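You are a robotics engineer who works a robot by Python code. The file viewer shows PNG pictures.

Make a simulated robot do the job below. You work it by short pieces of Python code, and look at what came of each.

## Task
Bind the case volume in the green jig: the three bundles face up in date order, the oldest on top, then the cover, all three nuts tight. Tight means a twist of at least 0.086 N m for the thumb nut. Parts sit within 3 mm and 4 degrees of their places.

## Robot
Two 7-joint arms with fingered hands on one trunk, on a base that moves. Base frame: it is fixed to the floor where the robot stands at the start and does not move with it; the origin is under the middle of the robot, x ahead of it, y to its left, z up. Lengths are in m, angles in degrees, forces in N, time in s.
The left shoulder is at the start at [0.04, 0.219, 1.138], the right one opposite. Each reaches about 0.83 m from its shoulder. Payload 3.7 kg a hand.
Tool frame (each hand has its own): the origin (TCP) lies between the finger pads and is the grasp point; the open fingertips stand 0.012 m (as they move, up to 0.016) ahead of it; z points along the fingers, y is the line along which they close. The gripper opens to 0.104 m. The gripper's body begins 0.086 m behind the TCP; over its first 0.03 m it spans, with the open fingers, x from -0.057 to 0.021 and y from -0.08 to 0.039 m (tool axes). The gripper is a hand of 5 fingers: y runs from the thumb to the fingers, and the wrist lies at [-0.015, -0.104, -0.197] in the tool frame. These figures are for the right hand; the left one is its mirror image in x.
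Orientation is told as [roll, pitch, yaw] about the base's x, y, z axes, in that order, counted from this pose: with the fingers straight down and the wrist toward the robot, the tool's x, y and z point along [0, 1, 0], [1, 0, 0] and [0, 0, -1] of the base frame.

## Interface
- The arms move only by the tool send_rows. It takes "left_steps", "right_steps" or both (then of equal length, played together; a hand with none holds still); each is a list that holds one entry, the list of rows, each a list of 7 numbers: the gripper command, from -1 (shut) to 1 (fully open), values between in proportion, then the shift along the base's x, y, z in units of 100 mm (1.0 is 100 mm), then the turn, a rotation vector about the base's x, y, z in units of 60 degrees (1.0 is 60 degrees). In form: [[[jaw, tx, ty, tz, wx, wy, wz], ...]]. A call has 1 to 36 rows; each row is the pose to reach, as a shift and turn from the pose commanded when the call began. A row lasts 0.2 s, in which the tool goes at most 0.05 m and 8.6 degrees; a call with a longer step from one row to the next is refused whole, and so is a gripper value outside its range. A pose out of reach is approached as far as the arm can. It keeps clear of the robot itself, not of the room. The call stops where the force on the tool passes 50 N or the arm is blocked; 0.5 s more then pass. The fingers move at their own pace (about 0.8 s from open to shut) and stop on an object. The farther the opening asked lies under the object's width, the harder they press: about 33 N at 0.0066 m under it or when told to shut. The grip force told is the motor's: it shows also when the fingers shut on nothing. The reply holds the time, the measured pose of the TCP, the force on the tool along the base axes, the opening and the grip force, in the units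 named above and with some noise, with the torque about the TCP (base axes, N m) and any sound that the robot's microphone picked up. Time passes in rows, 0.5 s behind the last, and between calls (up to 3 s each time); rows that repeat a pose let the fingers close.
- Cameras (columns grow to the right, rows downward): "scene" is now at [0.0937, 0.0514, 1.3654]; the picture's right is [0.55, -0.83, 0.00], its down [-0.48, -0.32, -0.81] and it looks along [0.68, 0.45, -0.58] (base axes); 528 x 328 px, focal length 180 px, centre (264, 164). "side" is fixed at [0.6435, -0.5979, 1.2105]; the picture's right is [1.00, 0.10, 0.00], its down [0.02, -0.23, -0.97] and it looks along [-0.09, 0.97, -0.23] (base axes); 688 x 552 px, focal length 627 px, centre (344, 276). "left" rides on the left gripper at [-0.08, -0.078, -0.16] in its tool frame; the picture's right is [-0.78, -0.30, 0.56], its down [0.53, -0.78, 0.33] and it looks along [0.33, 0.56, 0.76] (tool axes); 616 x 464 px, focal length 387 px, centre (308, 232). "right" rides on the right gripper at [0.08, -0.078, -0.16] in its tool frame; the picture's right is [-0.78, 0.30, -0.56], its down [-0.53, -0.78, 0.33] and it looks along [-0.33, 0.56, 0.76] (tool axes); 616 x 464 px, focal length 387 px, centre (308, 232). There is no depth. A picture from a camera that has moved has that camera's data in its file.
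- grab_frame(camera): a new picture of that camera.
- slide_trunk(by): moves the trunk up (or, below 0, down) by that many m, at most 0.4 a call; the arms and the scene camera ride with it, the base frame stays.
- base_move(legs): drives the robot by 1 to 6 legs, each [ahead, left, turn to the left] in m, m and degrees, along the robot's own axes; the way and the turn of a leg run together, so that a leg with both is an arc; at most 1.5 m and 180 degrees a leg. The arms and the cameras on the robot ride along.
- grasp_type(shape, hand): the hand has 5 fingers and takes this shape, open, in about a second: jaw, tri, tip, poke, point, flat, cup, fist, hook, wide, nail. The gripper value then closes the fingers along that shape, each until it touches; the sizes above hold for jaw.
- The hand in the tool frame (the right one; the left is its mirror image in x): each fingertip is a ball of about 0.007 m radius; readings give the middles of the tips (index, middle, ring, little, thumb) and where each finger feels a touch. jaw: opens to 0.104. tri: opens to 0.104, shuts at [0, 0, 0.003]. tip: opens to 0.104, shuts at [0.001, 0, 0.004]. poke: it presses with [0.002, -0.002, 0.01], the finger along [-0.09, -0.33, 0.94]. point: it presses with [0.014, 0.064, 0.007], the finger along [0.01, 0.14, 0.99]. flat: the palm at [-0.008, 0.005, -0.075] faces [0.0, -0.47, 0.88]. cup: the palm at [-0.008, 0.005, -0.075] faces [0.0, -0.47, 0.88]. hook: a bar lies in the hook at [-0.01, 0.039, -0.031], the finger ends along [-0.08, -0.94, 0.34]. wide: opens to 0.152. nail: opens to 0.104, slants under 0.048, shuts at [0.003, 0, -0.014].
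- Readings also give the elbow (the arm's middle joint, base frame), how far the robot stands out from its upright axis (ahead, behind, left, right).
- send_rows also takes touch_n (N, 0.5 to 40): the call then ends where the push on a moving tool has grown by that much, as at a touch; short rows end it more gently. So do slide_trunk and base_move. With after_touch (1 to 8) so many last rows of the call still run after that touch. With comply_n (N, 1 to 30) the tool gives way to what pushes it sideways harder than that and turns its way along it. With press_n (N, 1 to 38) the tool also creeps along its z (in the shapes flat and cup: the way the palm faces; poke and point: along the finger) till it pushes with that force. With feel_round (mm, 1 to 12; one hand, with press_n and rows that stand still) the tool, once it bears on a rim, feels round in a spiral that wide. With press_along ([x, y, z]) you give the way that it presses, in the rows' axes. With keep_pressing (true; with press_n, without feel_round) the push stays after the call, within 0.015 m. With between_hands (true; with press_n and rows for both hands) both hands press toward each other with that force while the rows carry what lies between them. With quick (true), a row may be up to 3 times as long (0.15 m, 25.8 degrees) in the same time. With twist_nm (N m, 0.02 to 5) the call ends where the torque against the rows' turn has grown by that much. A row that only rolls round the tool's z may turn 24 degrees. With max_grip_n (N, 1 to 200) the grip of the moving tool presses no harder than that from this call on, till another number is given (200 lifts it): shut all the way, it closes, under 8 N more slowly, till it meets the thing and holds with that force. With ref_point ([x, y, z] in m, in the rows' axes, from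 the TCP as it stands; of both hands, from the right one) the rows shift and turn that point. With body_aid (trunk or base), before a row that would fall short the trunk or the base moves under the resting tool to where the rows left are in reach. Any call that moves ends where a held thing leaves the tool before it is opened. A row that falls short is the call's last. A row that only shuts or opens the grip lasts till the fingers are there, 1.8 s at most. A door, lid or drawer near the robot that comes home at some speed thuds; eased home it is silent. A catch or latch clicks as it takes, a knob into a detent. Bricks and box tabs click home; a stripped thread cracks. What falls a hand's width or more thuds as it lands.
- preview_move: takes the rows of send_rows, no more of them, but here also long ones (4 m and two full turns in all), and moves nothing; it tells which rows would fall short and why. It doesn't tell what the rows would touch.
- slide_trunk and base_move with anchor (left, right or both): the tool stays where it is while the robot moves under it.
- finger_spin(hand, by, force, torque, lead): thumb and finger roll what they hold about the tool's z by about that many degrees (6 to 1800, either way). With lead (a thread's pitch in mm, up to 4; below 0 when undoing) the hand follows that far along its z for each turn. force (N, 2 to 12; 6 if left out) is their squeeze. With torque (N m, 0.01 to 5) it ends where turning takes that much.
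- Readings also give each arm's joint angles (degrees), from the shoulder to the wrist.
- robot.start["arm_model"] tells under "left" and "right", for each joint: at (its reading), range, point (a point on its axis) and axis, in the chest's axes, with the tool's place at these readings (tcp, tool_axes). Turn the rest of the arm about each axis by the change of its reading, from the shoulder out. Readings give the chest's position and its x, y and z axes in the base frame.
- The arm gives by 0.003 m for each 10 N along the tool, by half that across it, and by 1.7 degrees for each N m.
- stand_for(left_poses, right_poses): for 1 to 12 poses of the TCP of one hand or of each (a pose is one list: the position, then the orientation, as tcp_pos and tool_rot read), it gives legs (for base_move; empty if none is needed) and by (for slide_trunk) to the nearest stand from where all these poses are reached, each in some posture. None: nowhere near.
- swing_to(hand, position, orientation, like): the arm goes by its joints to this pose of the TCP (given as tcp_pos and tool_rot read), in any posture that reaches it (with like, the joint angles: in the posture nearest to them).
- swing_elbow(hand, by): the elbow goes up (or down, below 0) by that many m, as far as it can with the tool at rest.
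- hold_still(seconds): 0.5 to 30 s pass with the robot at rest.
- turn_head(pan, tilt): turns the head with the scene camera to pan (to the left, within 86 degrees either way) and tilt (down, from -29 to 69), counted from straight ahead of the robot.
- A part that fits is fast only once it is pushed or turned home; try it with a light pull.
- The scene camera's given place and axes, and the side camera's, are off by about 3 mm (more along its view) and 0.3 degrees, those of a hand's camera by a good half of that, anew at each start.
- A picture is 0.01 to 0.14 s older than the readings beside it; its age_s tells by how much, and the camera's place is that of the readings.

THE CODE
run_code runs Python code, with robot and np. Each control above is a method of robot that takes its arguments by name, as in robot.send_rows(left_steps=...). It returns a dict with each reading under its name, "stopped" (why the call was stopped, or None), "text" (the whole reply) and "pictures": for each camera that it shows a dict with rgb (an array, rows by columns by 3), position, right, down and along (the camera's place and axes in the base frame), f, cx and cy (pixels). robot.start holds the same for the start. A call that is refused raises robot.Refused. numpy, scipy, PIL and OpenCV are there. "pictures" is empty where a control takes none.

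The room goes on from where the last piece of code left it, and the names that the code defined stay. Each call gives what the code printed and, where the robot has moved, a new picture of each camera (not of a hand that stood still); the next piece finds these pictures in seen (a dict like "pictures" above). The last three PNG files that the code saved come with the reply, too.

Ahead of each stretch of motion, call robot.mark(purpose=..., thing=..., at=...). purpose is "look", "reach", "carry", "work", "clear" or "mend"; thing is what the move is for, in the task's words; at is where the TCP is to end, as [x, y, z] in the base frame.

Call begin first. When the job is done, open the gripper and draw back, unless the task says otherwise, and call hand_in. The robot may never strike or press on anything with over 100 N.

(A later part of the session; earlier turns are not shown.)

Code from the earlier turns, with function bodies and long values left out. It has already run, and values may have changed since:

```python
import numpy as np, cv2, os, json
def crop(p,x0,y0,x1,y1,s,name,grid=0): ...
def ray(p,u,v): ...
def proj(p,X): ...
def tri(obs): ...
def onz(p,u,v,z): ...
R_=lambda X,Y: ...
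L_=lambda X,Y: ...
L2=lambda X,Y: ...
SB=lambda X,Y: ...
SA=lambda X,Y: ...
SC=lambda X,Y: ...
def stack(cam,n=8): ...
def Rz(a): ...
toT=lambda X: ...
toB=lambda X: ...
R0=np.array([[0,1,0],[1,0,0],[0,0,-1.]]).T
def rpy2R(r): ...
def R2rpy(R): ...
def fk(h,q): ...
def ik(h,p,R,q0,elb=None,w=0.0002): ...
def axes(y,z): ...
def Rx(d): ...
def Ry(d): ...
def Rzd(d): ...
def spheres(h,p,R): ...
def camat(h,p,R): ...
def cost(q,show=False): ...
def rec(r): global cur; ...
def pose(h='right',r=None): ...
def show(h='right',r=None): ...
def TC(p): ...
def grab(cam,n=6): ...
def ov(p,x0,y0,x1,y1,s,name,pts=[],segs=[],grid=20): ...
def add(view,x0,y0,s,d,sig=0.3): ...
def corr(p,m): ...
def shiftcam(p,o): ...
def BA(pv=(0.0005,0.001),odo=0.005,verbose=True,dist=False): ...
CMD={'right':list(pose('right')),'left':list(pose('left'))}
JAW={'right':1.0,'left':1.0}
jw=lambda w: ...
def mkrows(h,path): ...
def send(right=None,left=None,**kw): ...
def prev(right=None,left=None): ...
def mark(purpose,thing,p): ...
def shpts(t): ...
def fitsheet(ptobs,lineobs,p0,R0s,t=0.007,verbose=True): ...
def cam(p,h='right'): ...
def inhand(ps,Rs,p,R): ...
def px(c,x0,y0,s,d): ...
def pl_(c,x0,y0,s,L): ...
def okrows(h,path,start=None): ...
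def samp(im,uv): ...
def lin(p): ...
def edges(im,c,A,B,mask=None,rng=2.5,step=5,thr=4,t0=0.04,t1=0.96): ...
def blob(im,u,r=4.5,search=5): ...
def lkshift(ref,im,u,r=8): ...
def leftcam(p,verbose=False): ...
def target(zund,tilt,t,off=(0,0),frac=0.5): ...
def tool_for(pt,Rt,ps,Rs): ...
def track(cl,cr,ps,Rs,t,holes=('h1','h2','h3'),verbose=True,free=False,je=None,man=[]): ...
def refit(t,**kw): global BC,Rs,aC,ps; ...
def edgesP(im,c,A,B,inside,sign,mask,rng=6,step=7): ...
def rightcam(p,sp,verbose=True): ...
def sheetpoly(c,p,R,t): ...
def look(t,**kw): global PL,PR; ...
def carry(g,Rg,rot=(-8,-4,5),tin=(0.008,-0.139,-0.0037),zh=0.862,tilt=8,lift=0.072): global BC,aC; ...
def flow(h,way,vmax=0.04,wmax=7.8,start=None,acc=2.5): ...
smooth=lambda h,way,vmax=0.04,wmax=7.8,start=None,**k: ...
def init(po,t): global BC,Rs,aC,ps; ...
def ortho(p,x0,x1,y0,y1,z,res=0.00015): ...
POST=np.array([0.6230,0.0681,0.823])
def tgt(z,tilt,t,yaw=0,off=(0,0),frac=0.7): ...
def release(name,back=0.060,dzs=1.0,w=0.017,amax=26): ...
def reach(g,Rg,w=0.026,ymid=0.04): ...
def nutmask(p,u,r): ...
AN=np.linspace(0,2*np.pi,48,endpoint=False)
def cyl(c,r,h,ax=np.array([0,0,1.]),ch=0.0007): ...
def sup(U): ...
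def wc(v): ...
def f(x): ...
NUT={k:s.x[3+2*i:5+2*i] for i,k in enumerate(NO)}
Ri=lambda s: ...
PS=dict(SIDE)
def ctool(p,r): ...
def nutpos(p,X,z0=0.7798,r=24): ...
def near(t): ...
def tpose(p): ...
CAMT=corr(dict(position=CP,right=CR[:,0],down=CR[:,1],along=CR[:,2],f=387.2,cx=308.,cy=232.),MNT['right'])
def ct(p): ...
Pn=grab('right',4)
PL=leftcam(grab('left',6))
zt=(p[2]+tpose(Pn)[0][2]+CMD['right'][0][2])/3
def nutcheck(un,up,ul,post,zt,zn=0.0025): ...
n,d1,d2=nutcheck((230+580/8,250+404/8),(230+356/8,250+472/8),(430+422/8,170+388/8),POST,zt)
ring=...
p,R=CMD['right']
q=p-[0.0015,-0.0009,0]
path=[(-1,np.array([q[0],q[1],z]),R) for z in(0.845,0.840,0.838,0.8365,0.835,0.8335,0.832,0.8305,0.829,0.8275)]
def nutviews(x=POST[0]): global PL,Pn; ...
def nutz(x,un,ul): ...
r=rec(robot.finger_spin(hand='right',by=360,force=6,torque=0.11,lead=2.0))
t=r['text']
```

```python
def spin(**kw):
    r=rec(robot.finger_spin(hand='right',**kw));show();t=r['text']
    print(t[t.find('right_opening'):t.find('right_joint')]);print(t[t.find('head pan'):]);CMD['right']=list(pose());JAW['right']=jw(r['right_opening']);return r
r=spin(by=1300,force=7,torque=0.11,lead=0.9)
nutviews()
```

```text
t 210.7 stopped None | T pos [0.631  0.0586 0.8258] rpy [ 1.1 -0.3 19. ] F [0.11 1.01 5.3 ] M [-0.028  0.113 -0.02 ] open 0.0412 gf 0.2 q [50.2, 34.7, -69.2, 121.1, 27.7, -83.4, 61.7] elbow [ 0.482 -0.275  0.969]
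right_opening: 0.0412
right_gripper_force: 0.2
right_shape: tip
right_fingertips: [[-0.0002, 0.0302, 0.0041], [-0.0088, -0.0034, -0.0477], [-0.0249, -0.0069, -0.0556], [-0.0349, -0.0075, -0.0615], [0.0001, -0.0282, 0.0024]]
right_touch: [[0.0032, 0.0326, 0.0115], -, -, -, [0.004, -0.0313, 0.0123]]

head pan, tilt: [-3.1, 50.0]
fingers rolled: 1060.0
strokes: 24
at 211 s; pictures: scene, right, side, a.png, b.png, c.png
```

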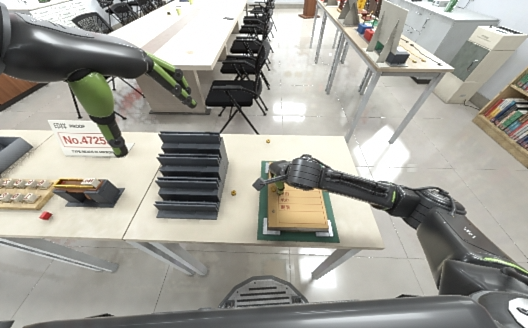

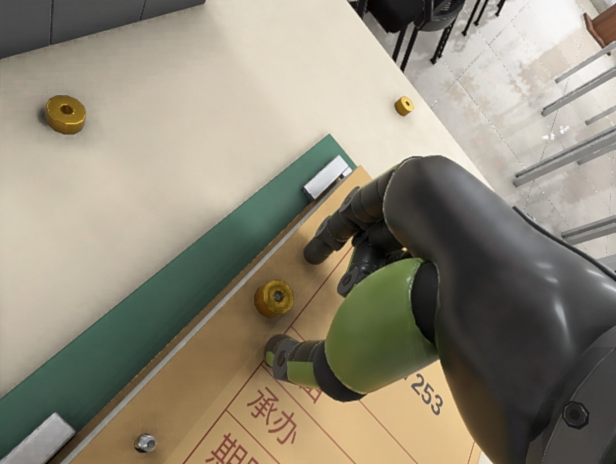

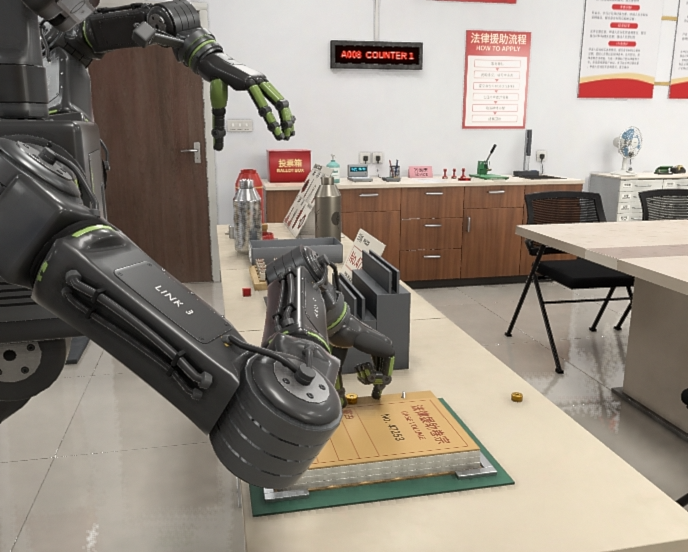

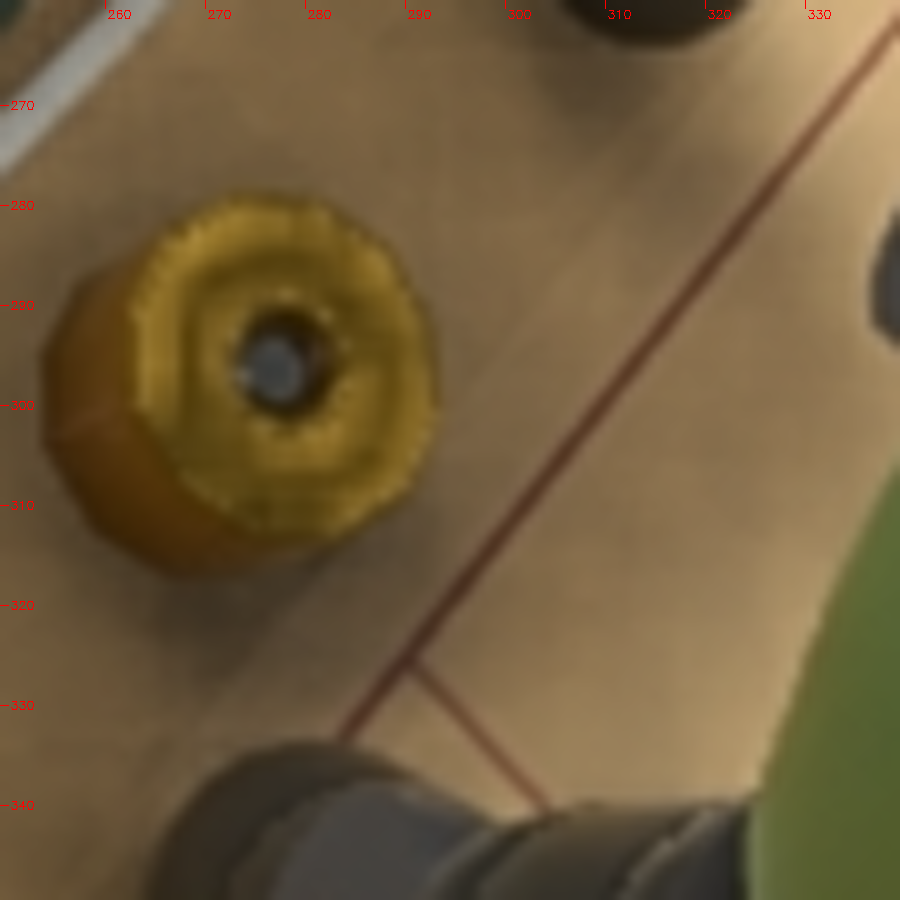

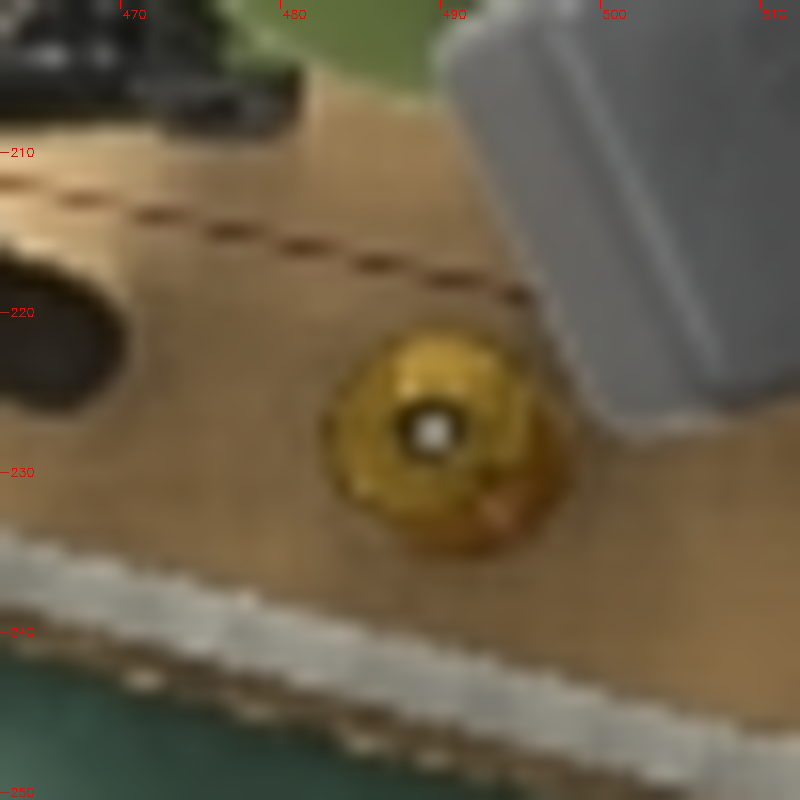

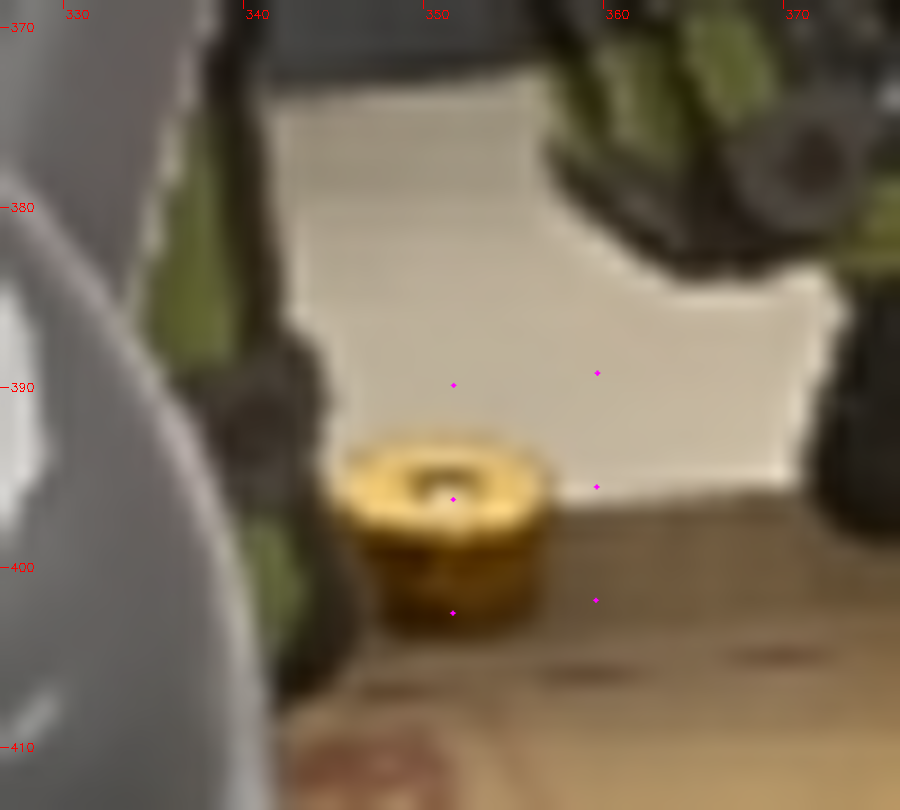

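```python
print(r['text']);print({k:v for k,v in r.items() if k not in('text','pictures') and not k.startswith('left')})
crop(PS,230,360,530,530,4,'a.png',20);crop(PL,376,120,616,320,4.5,'b.png',20)
```

```text
t: 210.7
left_tcp_pos: [0.4016, 0.3869, 1.187]
left_tool_rot: [4.0, -9.0, -19.8]
left_force: [1.1, 0.6, 0.5]
left_mean force: [-0.15, -0.16, 0.09]
left_torque: [0.02, -0.01, 0.0]
left_opening: 0.1036
left_gripper_force: 0.1
left_shape: jaw
left_fingertips: [[-0.0056, 0.058, 0.0034], [0.0106, 0.0594, 0.0042], [0.0282, 0.0599, -0.0004], [0.043, 0.0568, -0.0192], [-0.0003, -0.0593, 0.0027]]
left_joint angles: [7.6, 130.3, 35.9, 131.4, 132.8, -45.2, 15.3]
left_elbow: [0.013, 0.5696, 1.3534]
right_tcp_pos: [0.585, 0.2436, 0.8258]
right_tool_rot: [1.1, -0.3, 36.3]
right_force: [-0.2, 1.0, 5.3]
right_mean force: [0.19, -0.45, 5.16]
right_torque: [-0.06, 0.1, -0.02]
right_opening: 0.0412
right_gripper_force: 0.2
right_shape: tip
right_fingertips: [[-0.0002, 0.0302, 0.0041], [-0.0088, -0.0034, -0.0477], [-0.0249, -0.0069, -0.0556], [-0.0349, -0.0075, -0.0615], [0.0001, -0.0282, 0.0024]]
right_touch: [[0.0032, 0.0326, 0.0115], -, -, -, [0.004, -0.0313, 0.0123]]
right_joint angles: [50.2, 34.7, -69.2, 121.1, 27.7, -83.4, 61.7]
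right_elbow: [0.5421, -0.1197, 0.9689]
trunk travel left (down, up): [-0.376, 0.096]
robot x, y, heading: [0.1596, 0.1385, 22.1]
stands out: [0.483, 0.36, 0.53, 0.455]
chest position: [0.1602, 0.1385, 1.1374]
chest axes: [[0.9258, 0.3781, -0.0005], [-0.3781, 0.9258, -0.0007], [0.0002, 0.0008, 1.0]]
head pan, tilt: [-3.1, 50.0]
fingers rolled: 1060.0
strokes: 24
{'stopped': None, 't': 210.7, 'right_tcp_pos': [0.585, 0.2436, 0.8258], 'right_tool_rot': [1.1, -0.3, 36.3], 'right_force': [-0.2, 1.0, 5.3], 'right_mean force': [0.19, -0.45, 5.16], 'right_torque': [-0.06, 0.1, -0.02], 'right_opening': 0.0412, 'right_gripper_force': 0.2, 'right_shape': 'tip', 'right_fingertips': [[-0.0002, 0.0302, 0.0041], [-0.0088, -0.0034, -0.0477], [-0.0249, -0.0069, -0.0556], [-0.0349, -0.0075, -0.0615], [0.0001, -0.0282, 0.0024]], 'right_touch': [[0.0032, 0.0326, 0.0115], None, None, None, [0.004, -0.0313, 0.0123]], 'right_joint angles': [50.2, 34.7, -69.2, 121.1, 27.7, -83.4, 61.7], 'right_elbow': [0.5421, -0.1197, 0.9689], 'trunk travel left (down, up)': [-0.376, 0.096], 'robot x, y, heading': [0.1596, 0.1385, 22.1], 'stands out': [0.483, 0.36, 0.53, 0.455], 'chest position': [0.1602, 0.1385, 1.1374], 'chest axes': [[0.9258, 0.3781, -0.0005], [-0.3781, 0.9258, -0.0007], [0.0002, 0.0008, 1.0]], 'head pan, tilt': [-3.1, 50.0], 'fingers rolled': 1060.0, 'strokes': 24}
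at 211 s; pictures: a.png, b.png
```

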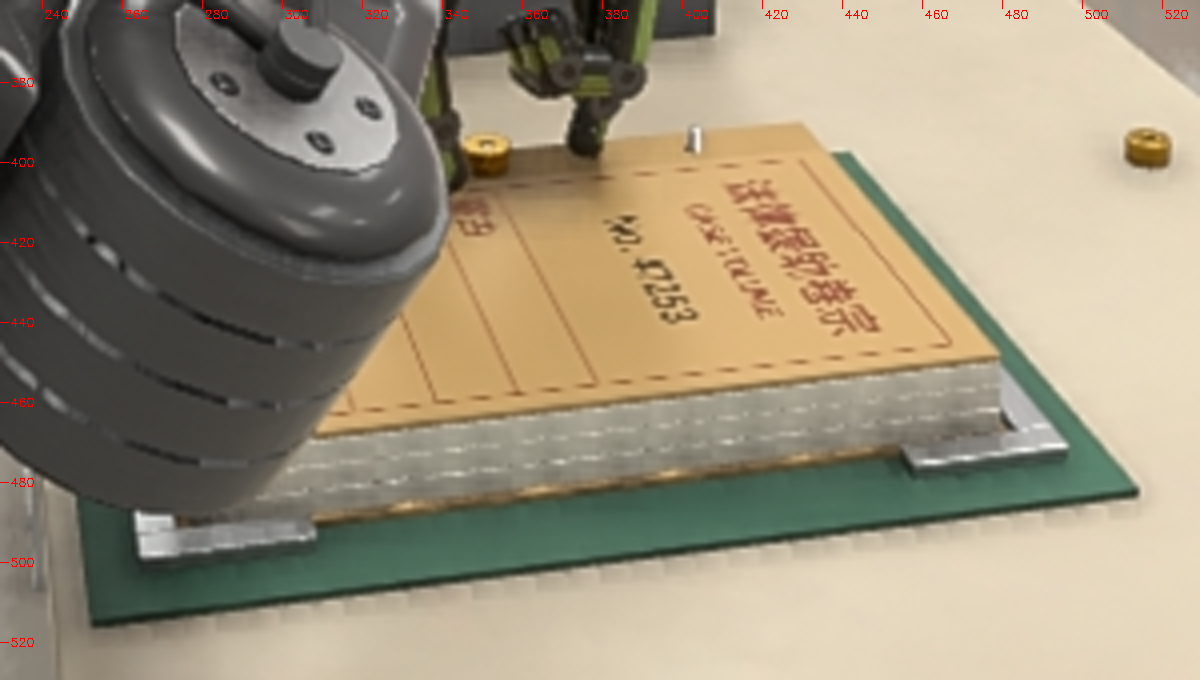

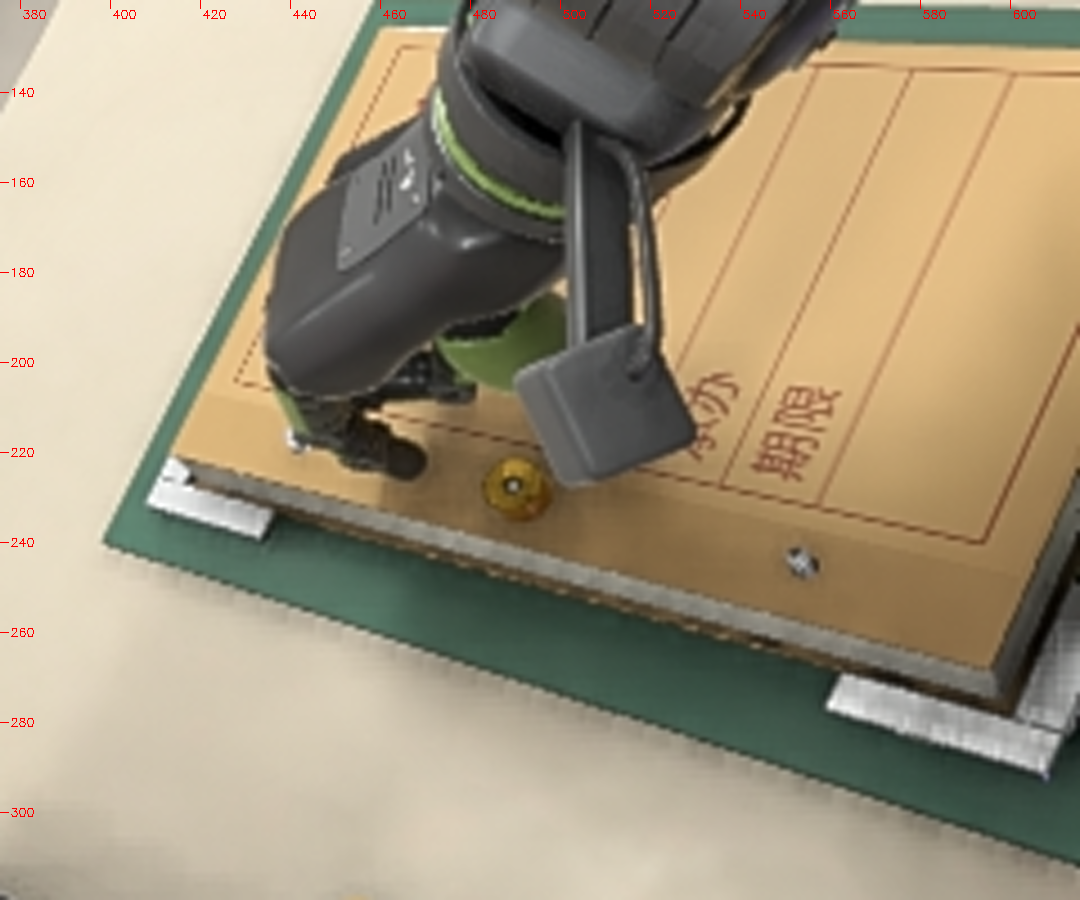

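```python
p,R=pose();n=onz(CAMT,278.4,296.2,0.0027);print(n,p+R@n,tpose(Pn)[0],p)
p=(p+tpose(Pn)[0])/2;CMD['right']=[p-[0,0,0.0012],R]
ax=p+R@n;print('axis',ax)
RT0=Rzd(50)@R0
g=np.array([ax[0],ax[1],0.8265])
mark('mend','thumb nut (first)',g)
pa=smooth('right',[(jw(0.04),np.array([p[0],p[1],0.828]),R),(jw(0.036),np.array([ax[0],ax[1],0.829]),Rzd(42)@R0),(jw(0.03),g,RT0)],vmax=0.01,wmax=6)
r=send(pa+[pa[-1]]*2,max_grip_n=18);print(r['right_mean force'],r['right_fingertips'],r.get('right_touch'))
nutviews()
```

```text
[ 0.0125 -0.005   0.0027] [0.6222 0.0689 0.8233] [0.6305 0.0582 0.826 ] [0.631  0.0586 0.8258]
axis [0.622  0.0687 0.8234]
t 213.1 stopped None | T pos [0.6219 0.0681 0.828 ] rpy [-0.   0.1 49.9] F [-0.14  0.57  0.1 ] M [ 0.003  0.01  -0.01 ] open 0.0265 gf 0.1 q [54.5, 39.8, -70.8, 117.9, 46.6, -64.9, 29.5] elbow [ 0.481 -0.3    0.998]
[0.07, 0.48, -0.24] [[0.0003, 0.0221, 0.0038], [-0.0091, -0.0047, -0.0476], [-0.0244, -0.0075, -0.0549], [-0.0349, -0.0075, -0.0615], [-0.0003, -0.0234, 0.0035]] None
at 213 s; pictures: scene, right, side, a.png, b.png, c.png
```

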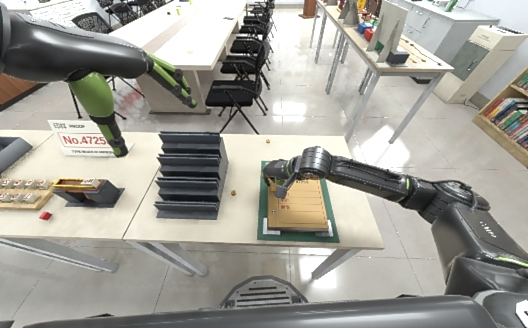

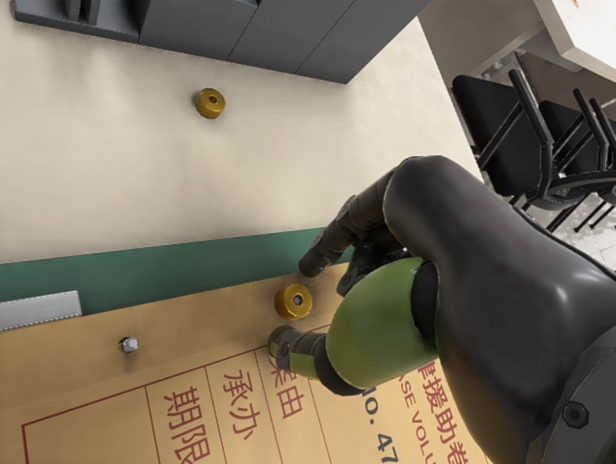

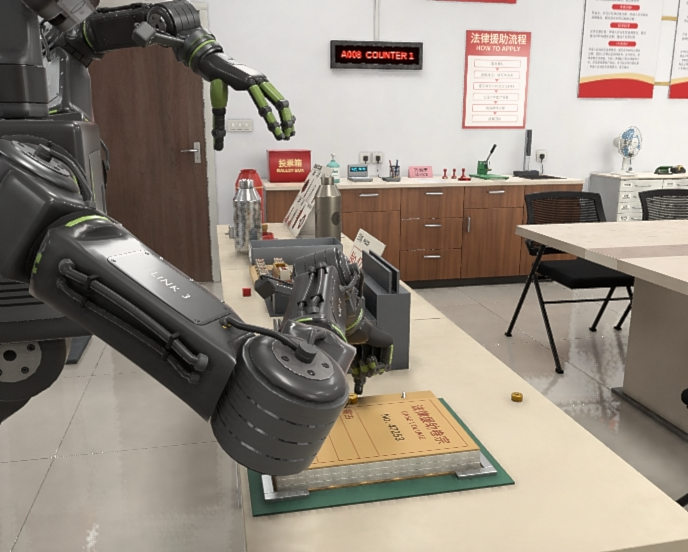

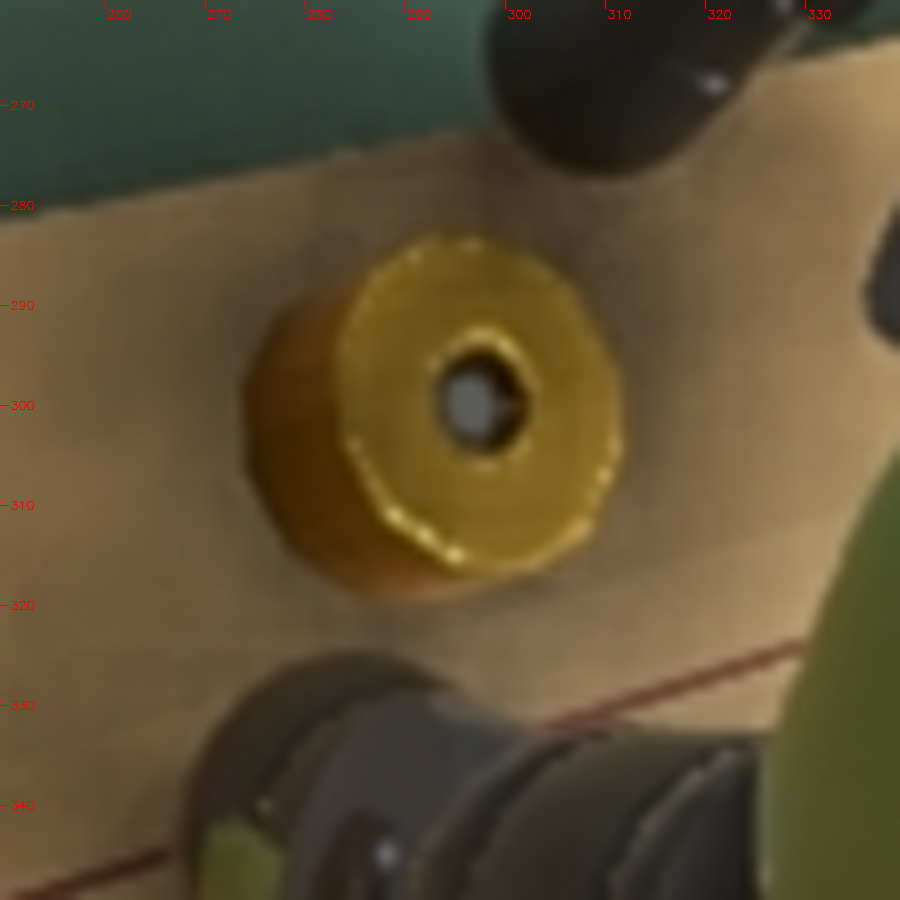

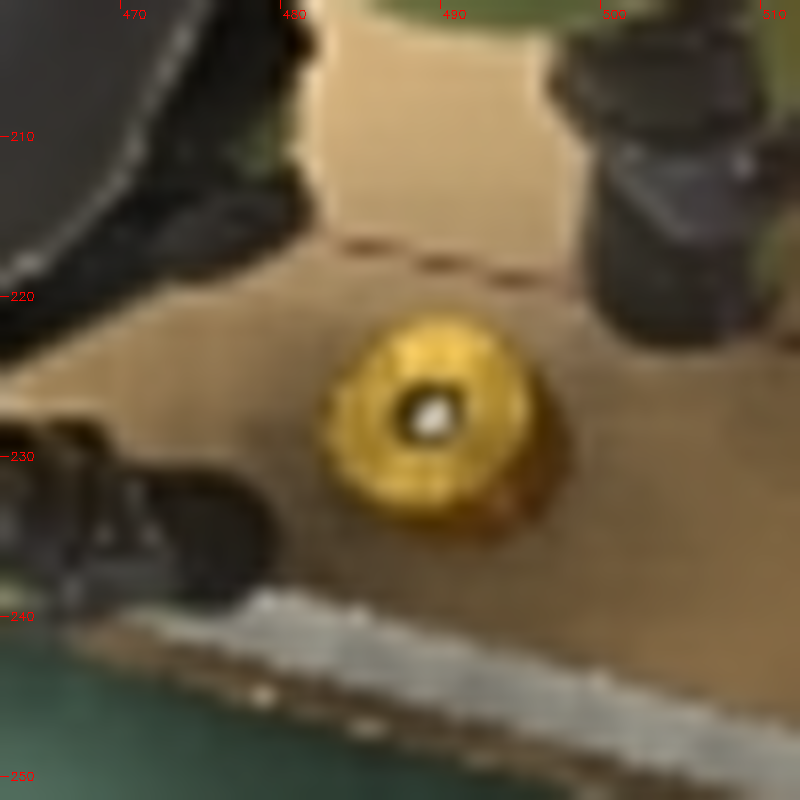

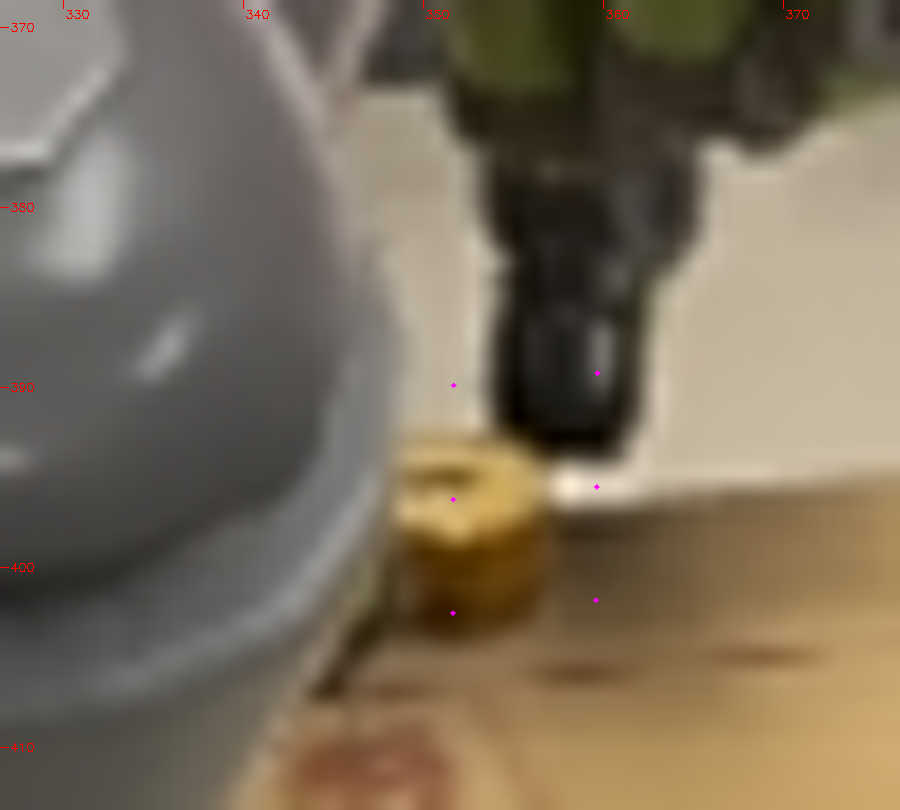

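```python
zt=(pose()[0][2]+tpose(Pn)[0][2])/2;n=onz(CAMT,298.0,299.9,zt-0.8231);print(zt,n)
p,R=CMD['right'];q=p+R@(np.array([n[0],n[1],0])-[0.0,-0.0004,0])
mark('work','thumb nut (first)',q-[0,0,0.002])
r=send([(JAW['right'],q-[0,0,d],R) for d in(0.0008,0.0016,0.0023,0.003,0.0037)],touch_n=1.5);print(r.get('right_touch'))
CMD['right'][1]=R;p=CMD['right'][0]
r=send([(-1,p,R)],max_grip_n=18);print(r['right_fingertips'],r.get('right_touch'))
nutviews()
```

```text
0.828358421433933 [0.0004 0.0001 0.0053]
t 214.6 stopped stopped in row 5 (right hand): the force on the tool changed by as much as was asked; the commanded pose now lies on the row's line, as far along as the tool got | T pos [0.623  0.0692 0.8267] rpy [ 0.   0.2 49.9] F [-0.64  0.3   1.2 ] M [ 0.022  0.004 -0.03 ] open 0.0267 gf 0.1 q [54.3, 39.6, -70.9, 117.6, 46.3, -64.7, 29.5] elbow [ 0.48  -0.304  0.992]
None
t 216.1 stopped None | T pos [0.6233 0.0689 0.827 ] rpy [-0.1 -0.1 49.7] F [ 0.7  -0.11  0.7 ] M [ 0.061 -0.04  -0.02 ] open 0.0082 gf 17.7 q [54.3, 39.7, -70.9, 117.7, 46.3, -64.6, 29.5] elbow [ 0.48  -0.304  0.992]
[[0.0011, 0.0116, 0.0034], [-0.0084, -0.004, -0.0531], [-0.0243, -0.0078, -0.0607], [-0.0352, -0.0077, -0.0663], [0.0005, -0.0134, 0.0036]] [[0.0015, 0.0076, 0.0053], None, None, None, [0.0001, -0.0098, 0.0032]]
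at 216 s; pictures: scene, right, side, a.png, b.png, c.png
```

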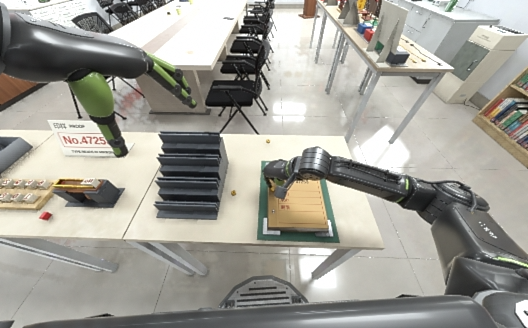

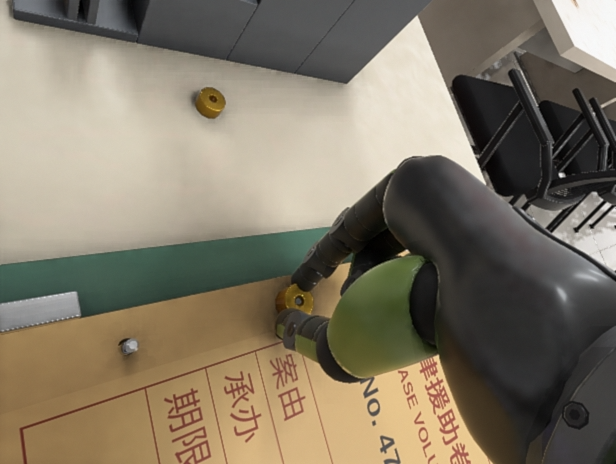

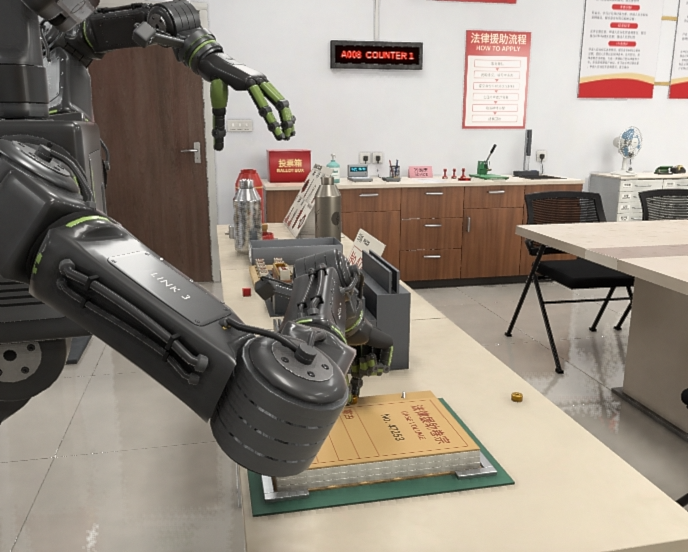

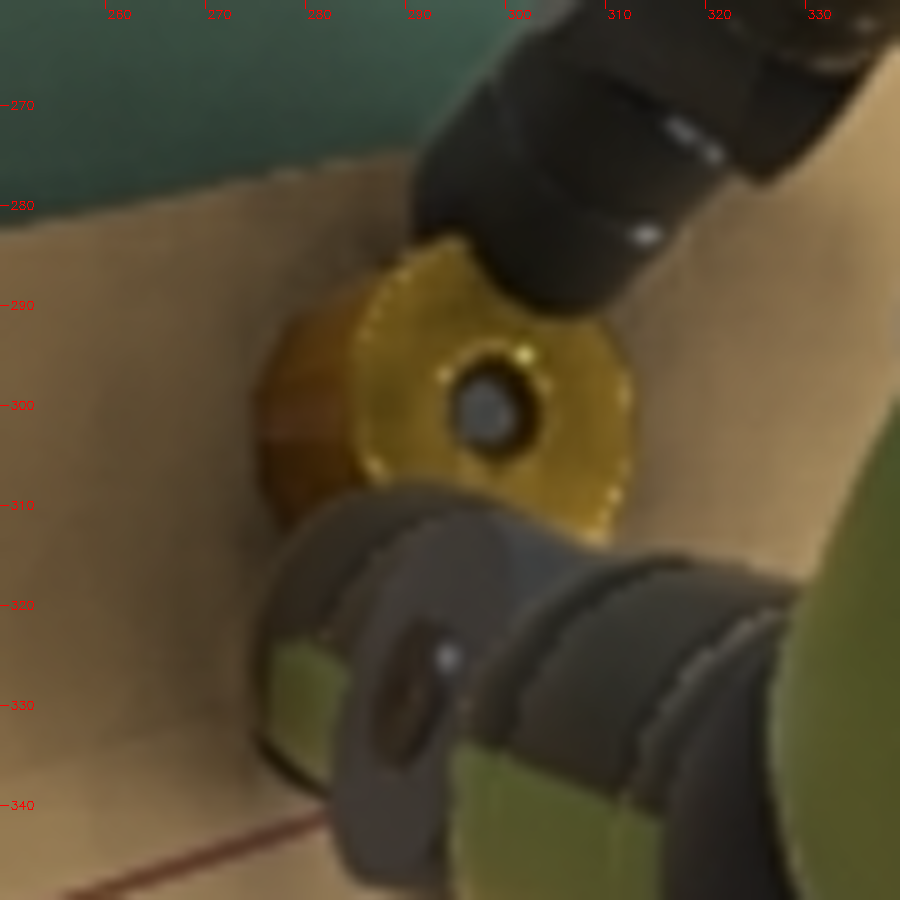

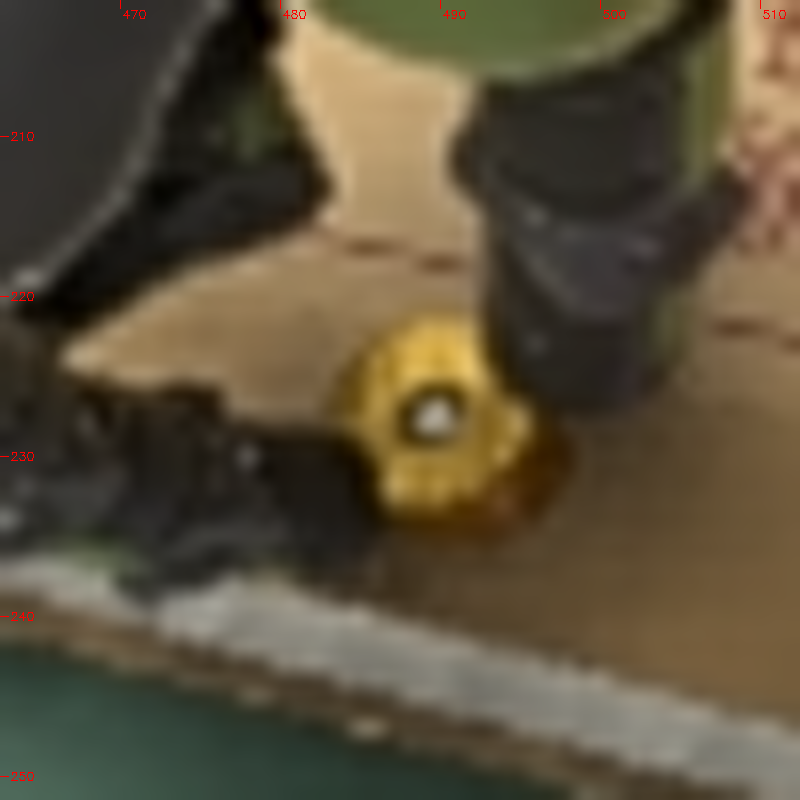

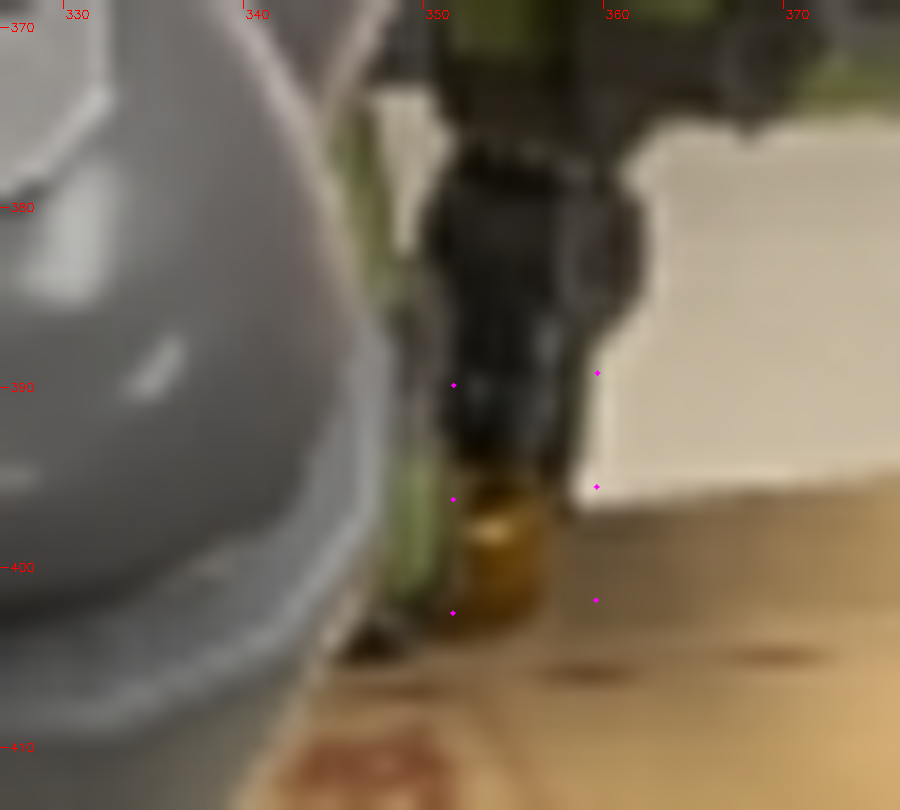

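```python
def twist(deg,nm,step=2.0):
    p,R=CMD['right'];n=int(round(deg/step))
    r=send([(-1,p,Rzd(-step*(i+1))@R) for i in range(n)],twist_nm=nm)
    t=r['text'];print(t[t.find('head pan'):]);print(r['right_fingertips'],r.get('right_touch'));return r
r=twist(44,0.12)
M=[r['right_torque'][2]]
for i in range(3):
    h=rec(robot.hold_still(seconds=0.5));M.append(h['right_torque'][2])
print(M,h['right_mean force'])
nutviews()
```

```text
t 219.0 stopped stopped in row 9 (right hand): the torque grew by the amount asked; the commanded pose is now the measured one | T pos [0.623  0.0696 0.8269] rpy [ 0.1 -0.4 34.1] F [0.8  1.22 1.1 ] M [ 0.029 -0.041  0.15 ] open 0.0075 gf 17.9 q [51.1, 36.5, -69.4, 120.7, 34.1, -75.1, 47.5] elbow [ 0.477 -0.288  0.978]
head pan, tilt: [-3.1, 50.0]
stopped in row 9 (right hand): the torque grew by the amount asked; the commanded pose is now the measured one
[[0.0011, 0.0116, 0.0034], [-0.0076, -0.003, -0.0592], [-0.0247, -0.0036, -0.0666], [-0.0371, -0.0056, -0.0704], [-0.0021, -0.0138, 0.003]] [[-0.0001, 0.0081, 0.0049], None, None, None, [-0.0006, -0.0102, 0.0034]]
[0.15, 0.18, 0.13, 0.15] [1.61, -1.03, 0.11]
at 220 s; pictures: scene, right, side, a.png, b.png, c.png
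```

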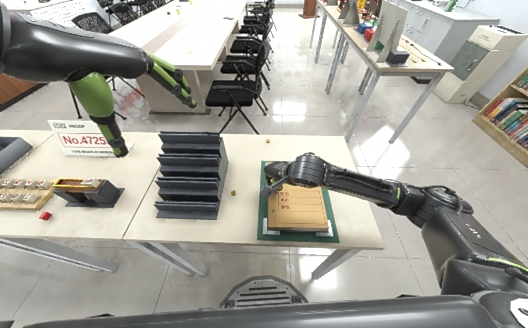

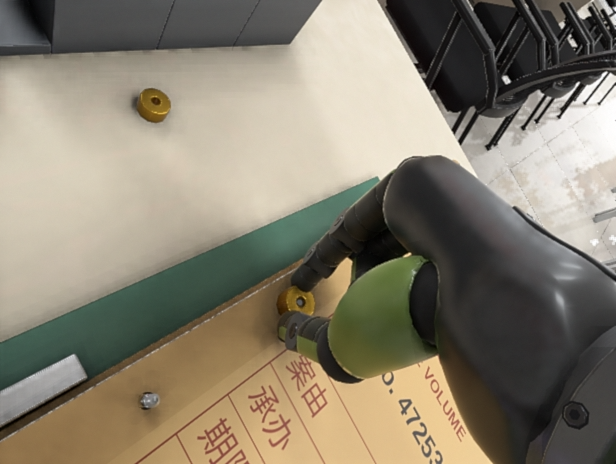

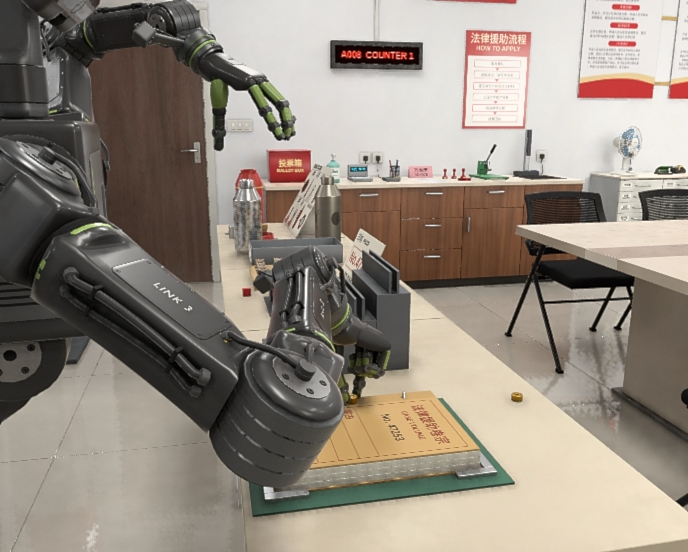

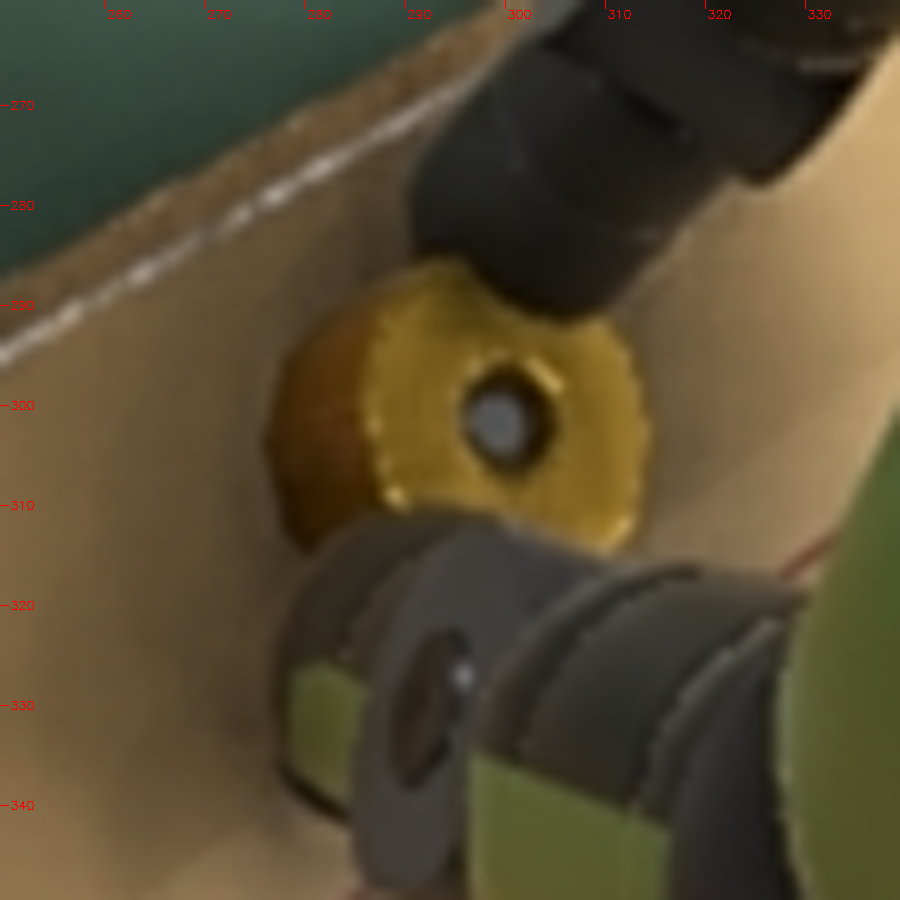

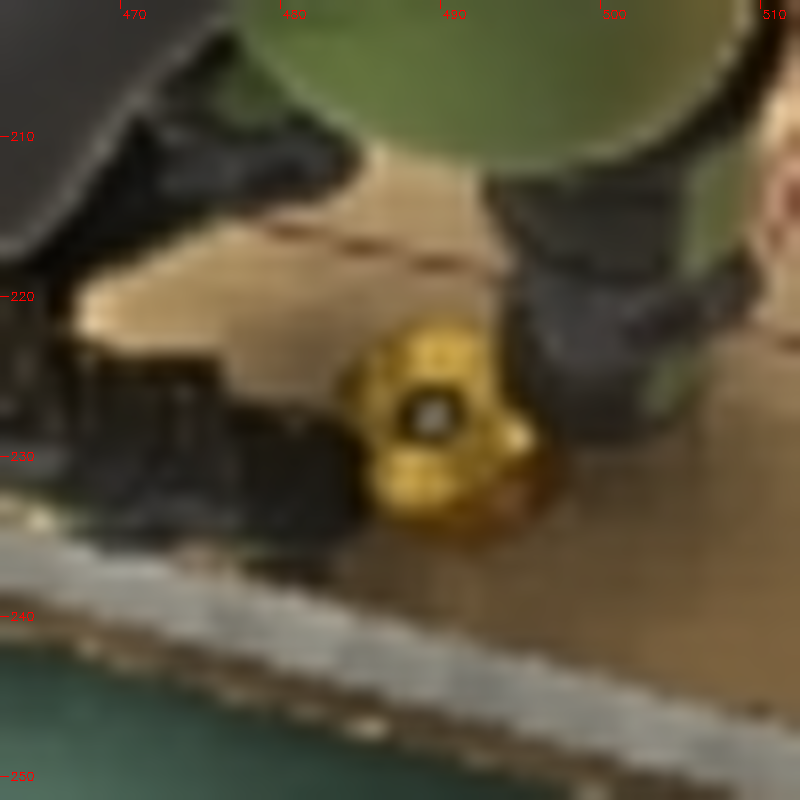

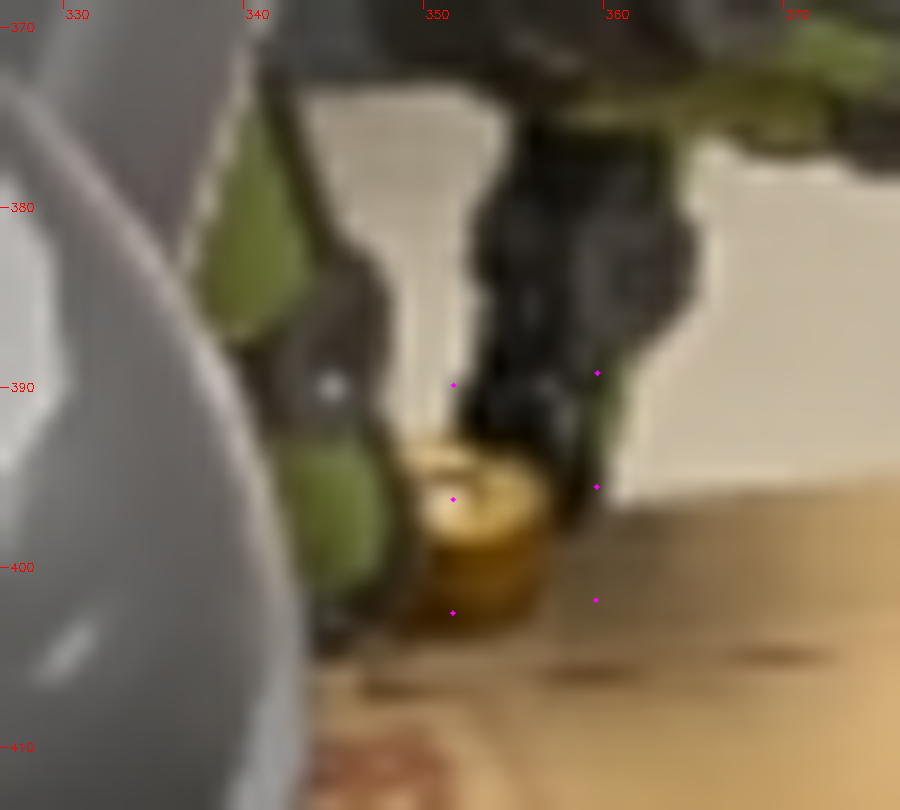

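```python
def goto_nut(k,yaw,name,via,zh=0.806):
    p,R=CMD['right'];Rn=Rzd(yaw)@R0;W=jw(0.031)
    mark('clear',name[0],p+[0,0,0.03])
    tgt_=np.array([*NUT[k],zh])
    y0=R2rpy(R)[2]
    way=[(W,p+[0,0,0.016],R)]+[(W,np.array(v[:3]),Rzd(y0+(yaw-y0)*v[3])@R0) for v in via]+[(W,tgt_+[0,0,0.022],Rn),(W,tgt_,Rn)]
    pa=[(W,p,R)]+smooth('right',way,vmax=0.036,start=(W,p,R))
    prev(pa);mark('reach',name[1],tgt_-[0,0,zh-0.7925])
    return send(pa)
r=goto_nut('nB',35,('thumb nut (first)','thumb nut (second)'),[(0.665,0.072,0.868,0.2),(0.83,0.086,0.86,0.9)])
Pn=grab('right',4);crop(Pn,240,260,330,350,10,'a.png',10)
PS['rgb']=grab('side',6)['rgb'];crop(PS,280,380,420,420,8,'b.png',10)
```

```text
every row is in reach
right fingertips at the last pose, as now bent (base frame): [[0.836, 0.363, 0.802], [0.835, 0.347, 0.865], [0.848, 0.335, 0.872], [0.856, 0.327, 0.876], [0.823, 0.342, 0.803]]
t 224.8 stopped None | T pos [0.8977 0.0915 0.8062] rpy [ 0.   0.1 35. ] F [-0.41  0.02  0.8 ] M [-0.022 -0.004 -0.02 ] open 0.0329 gf 0.1 q [69.9, 2.3, -60.3, 28.8, 61.6, -48.7, -9.9] elbow [ 0.553 -0.103  1.038]
at 225 s; pictures: scene, right, side, a.png, b.png
```

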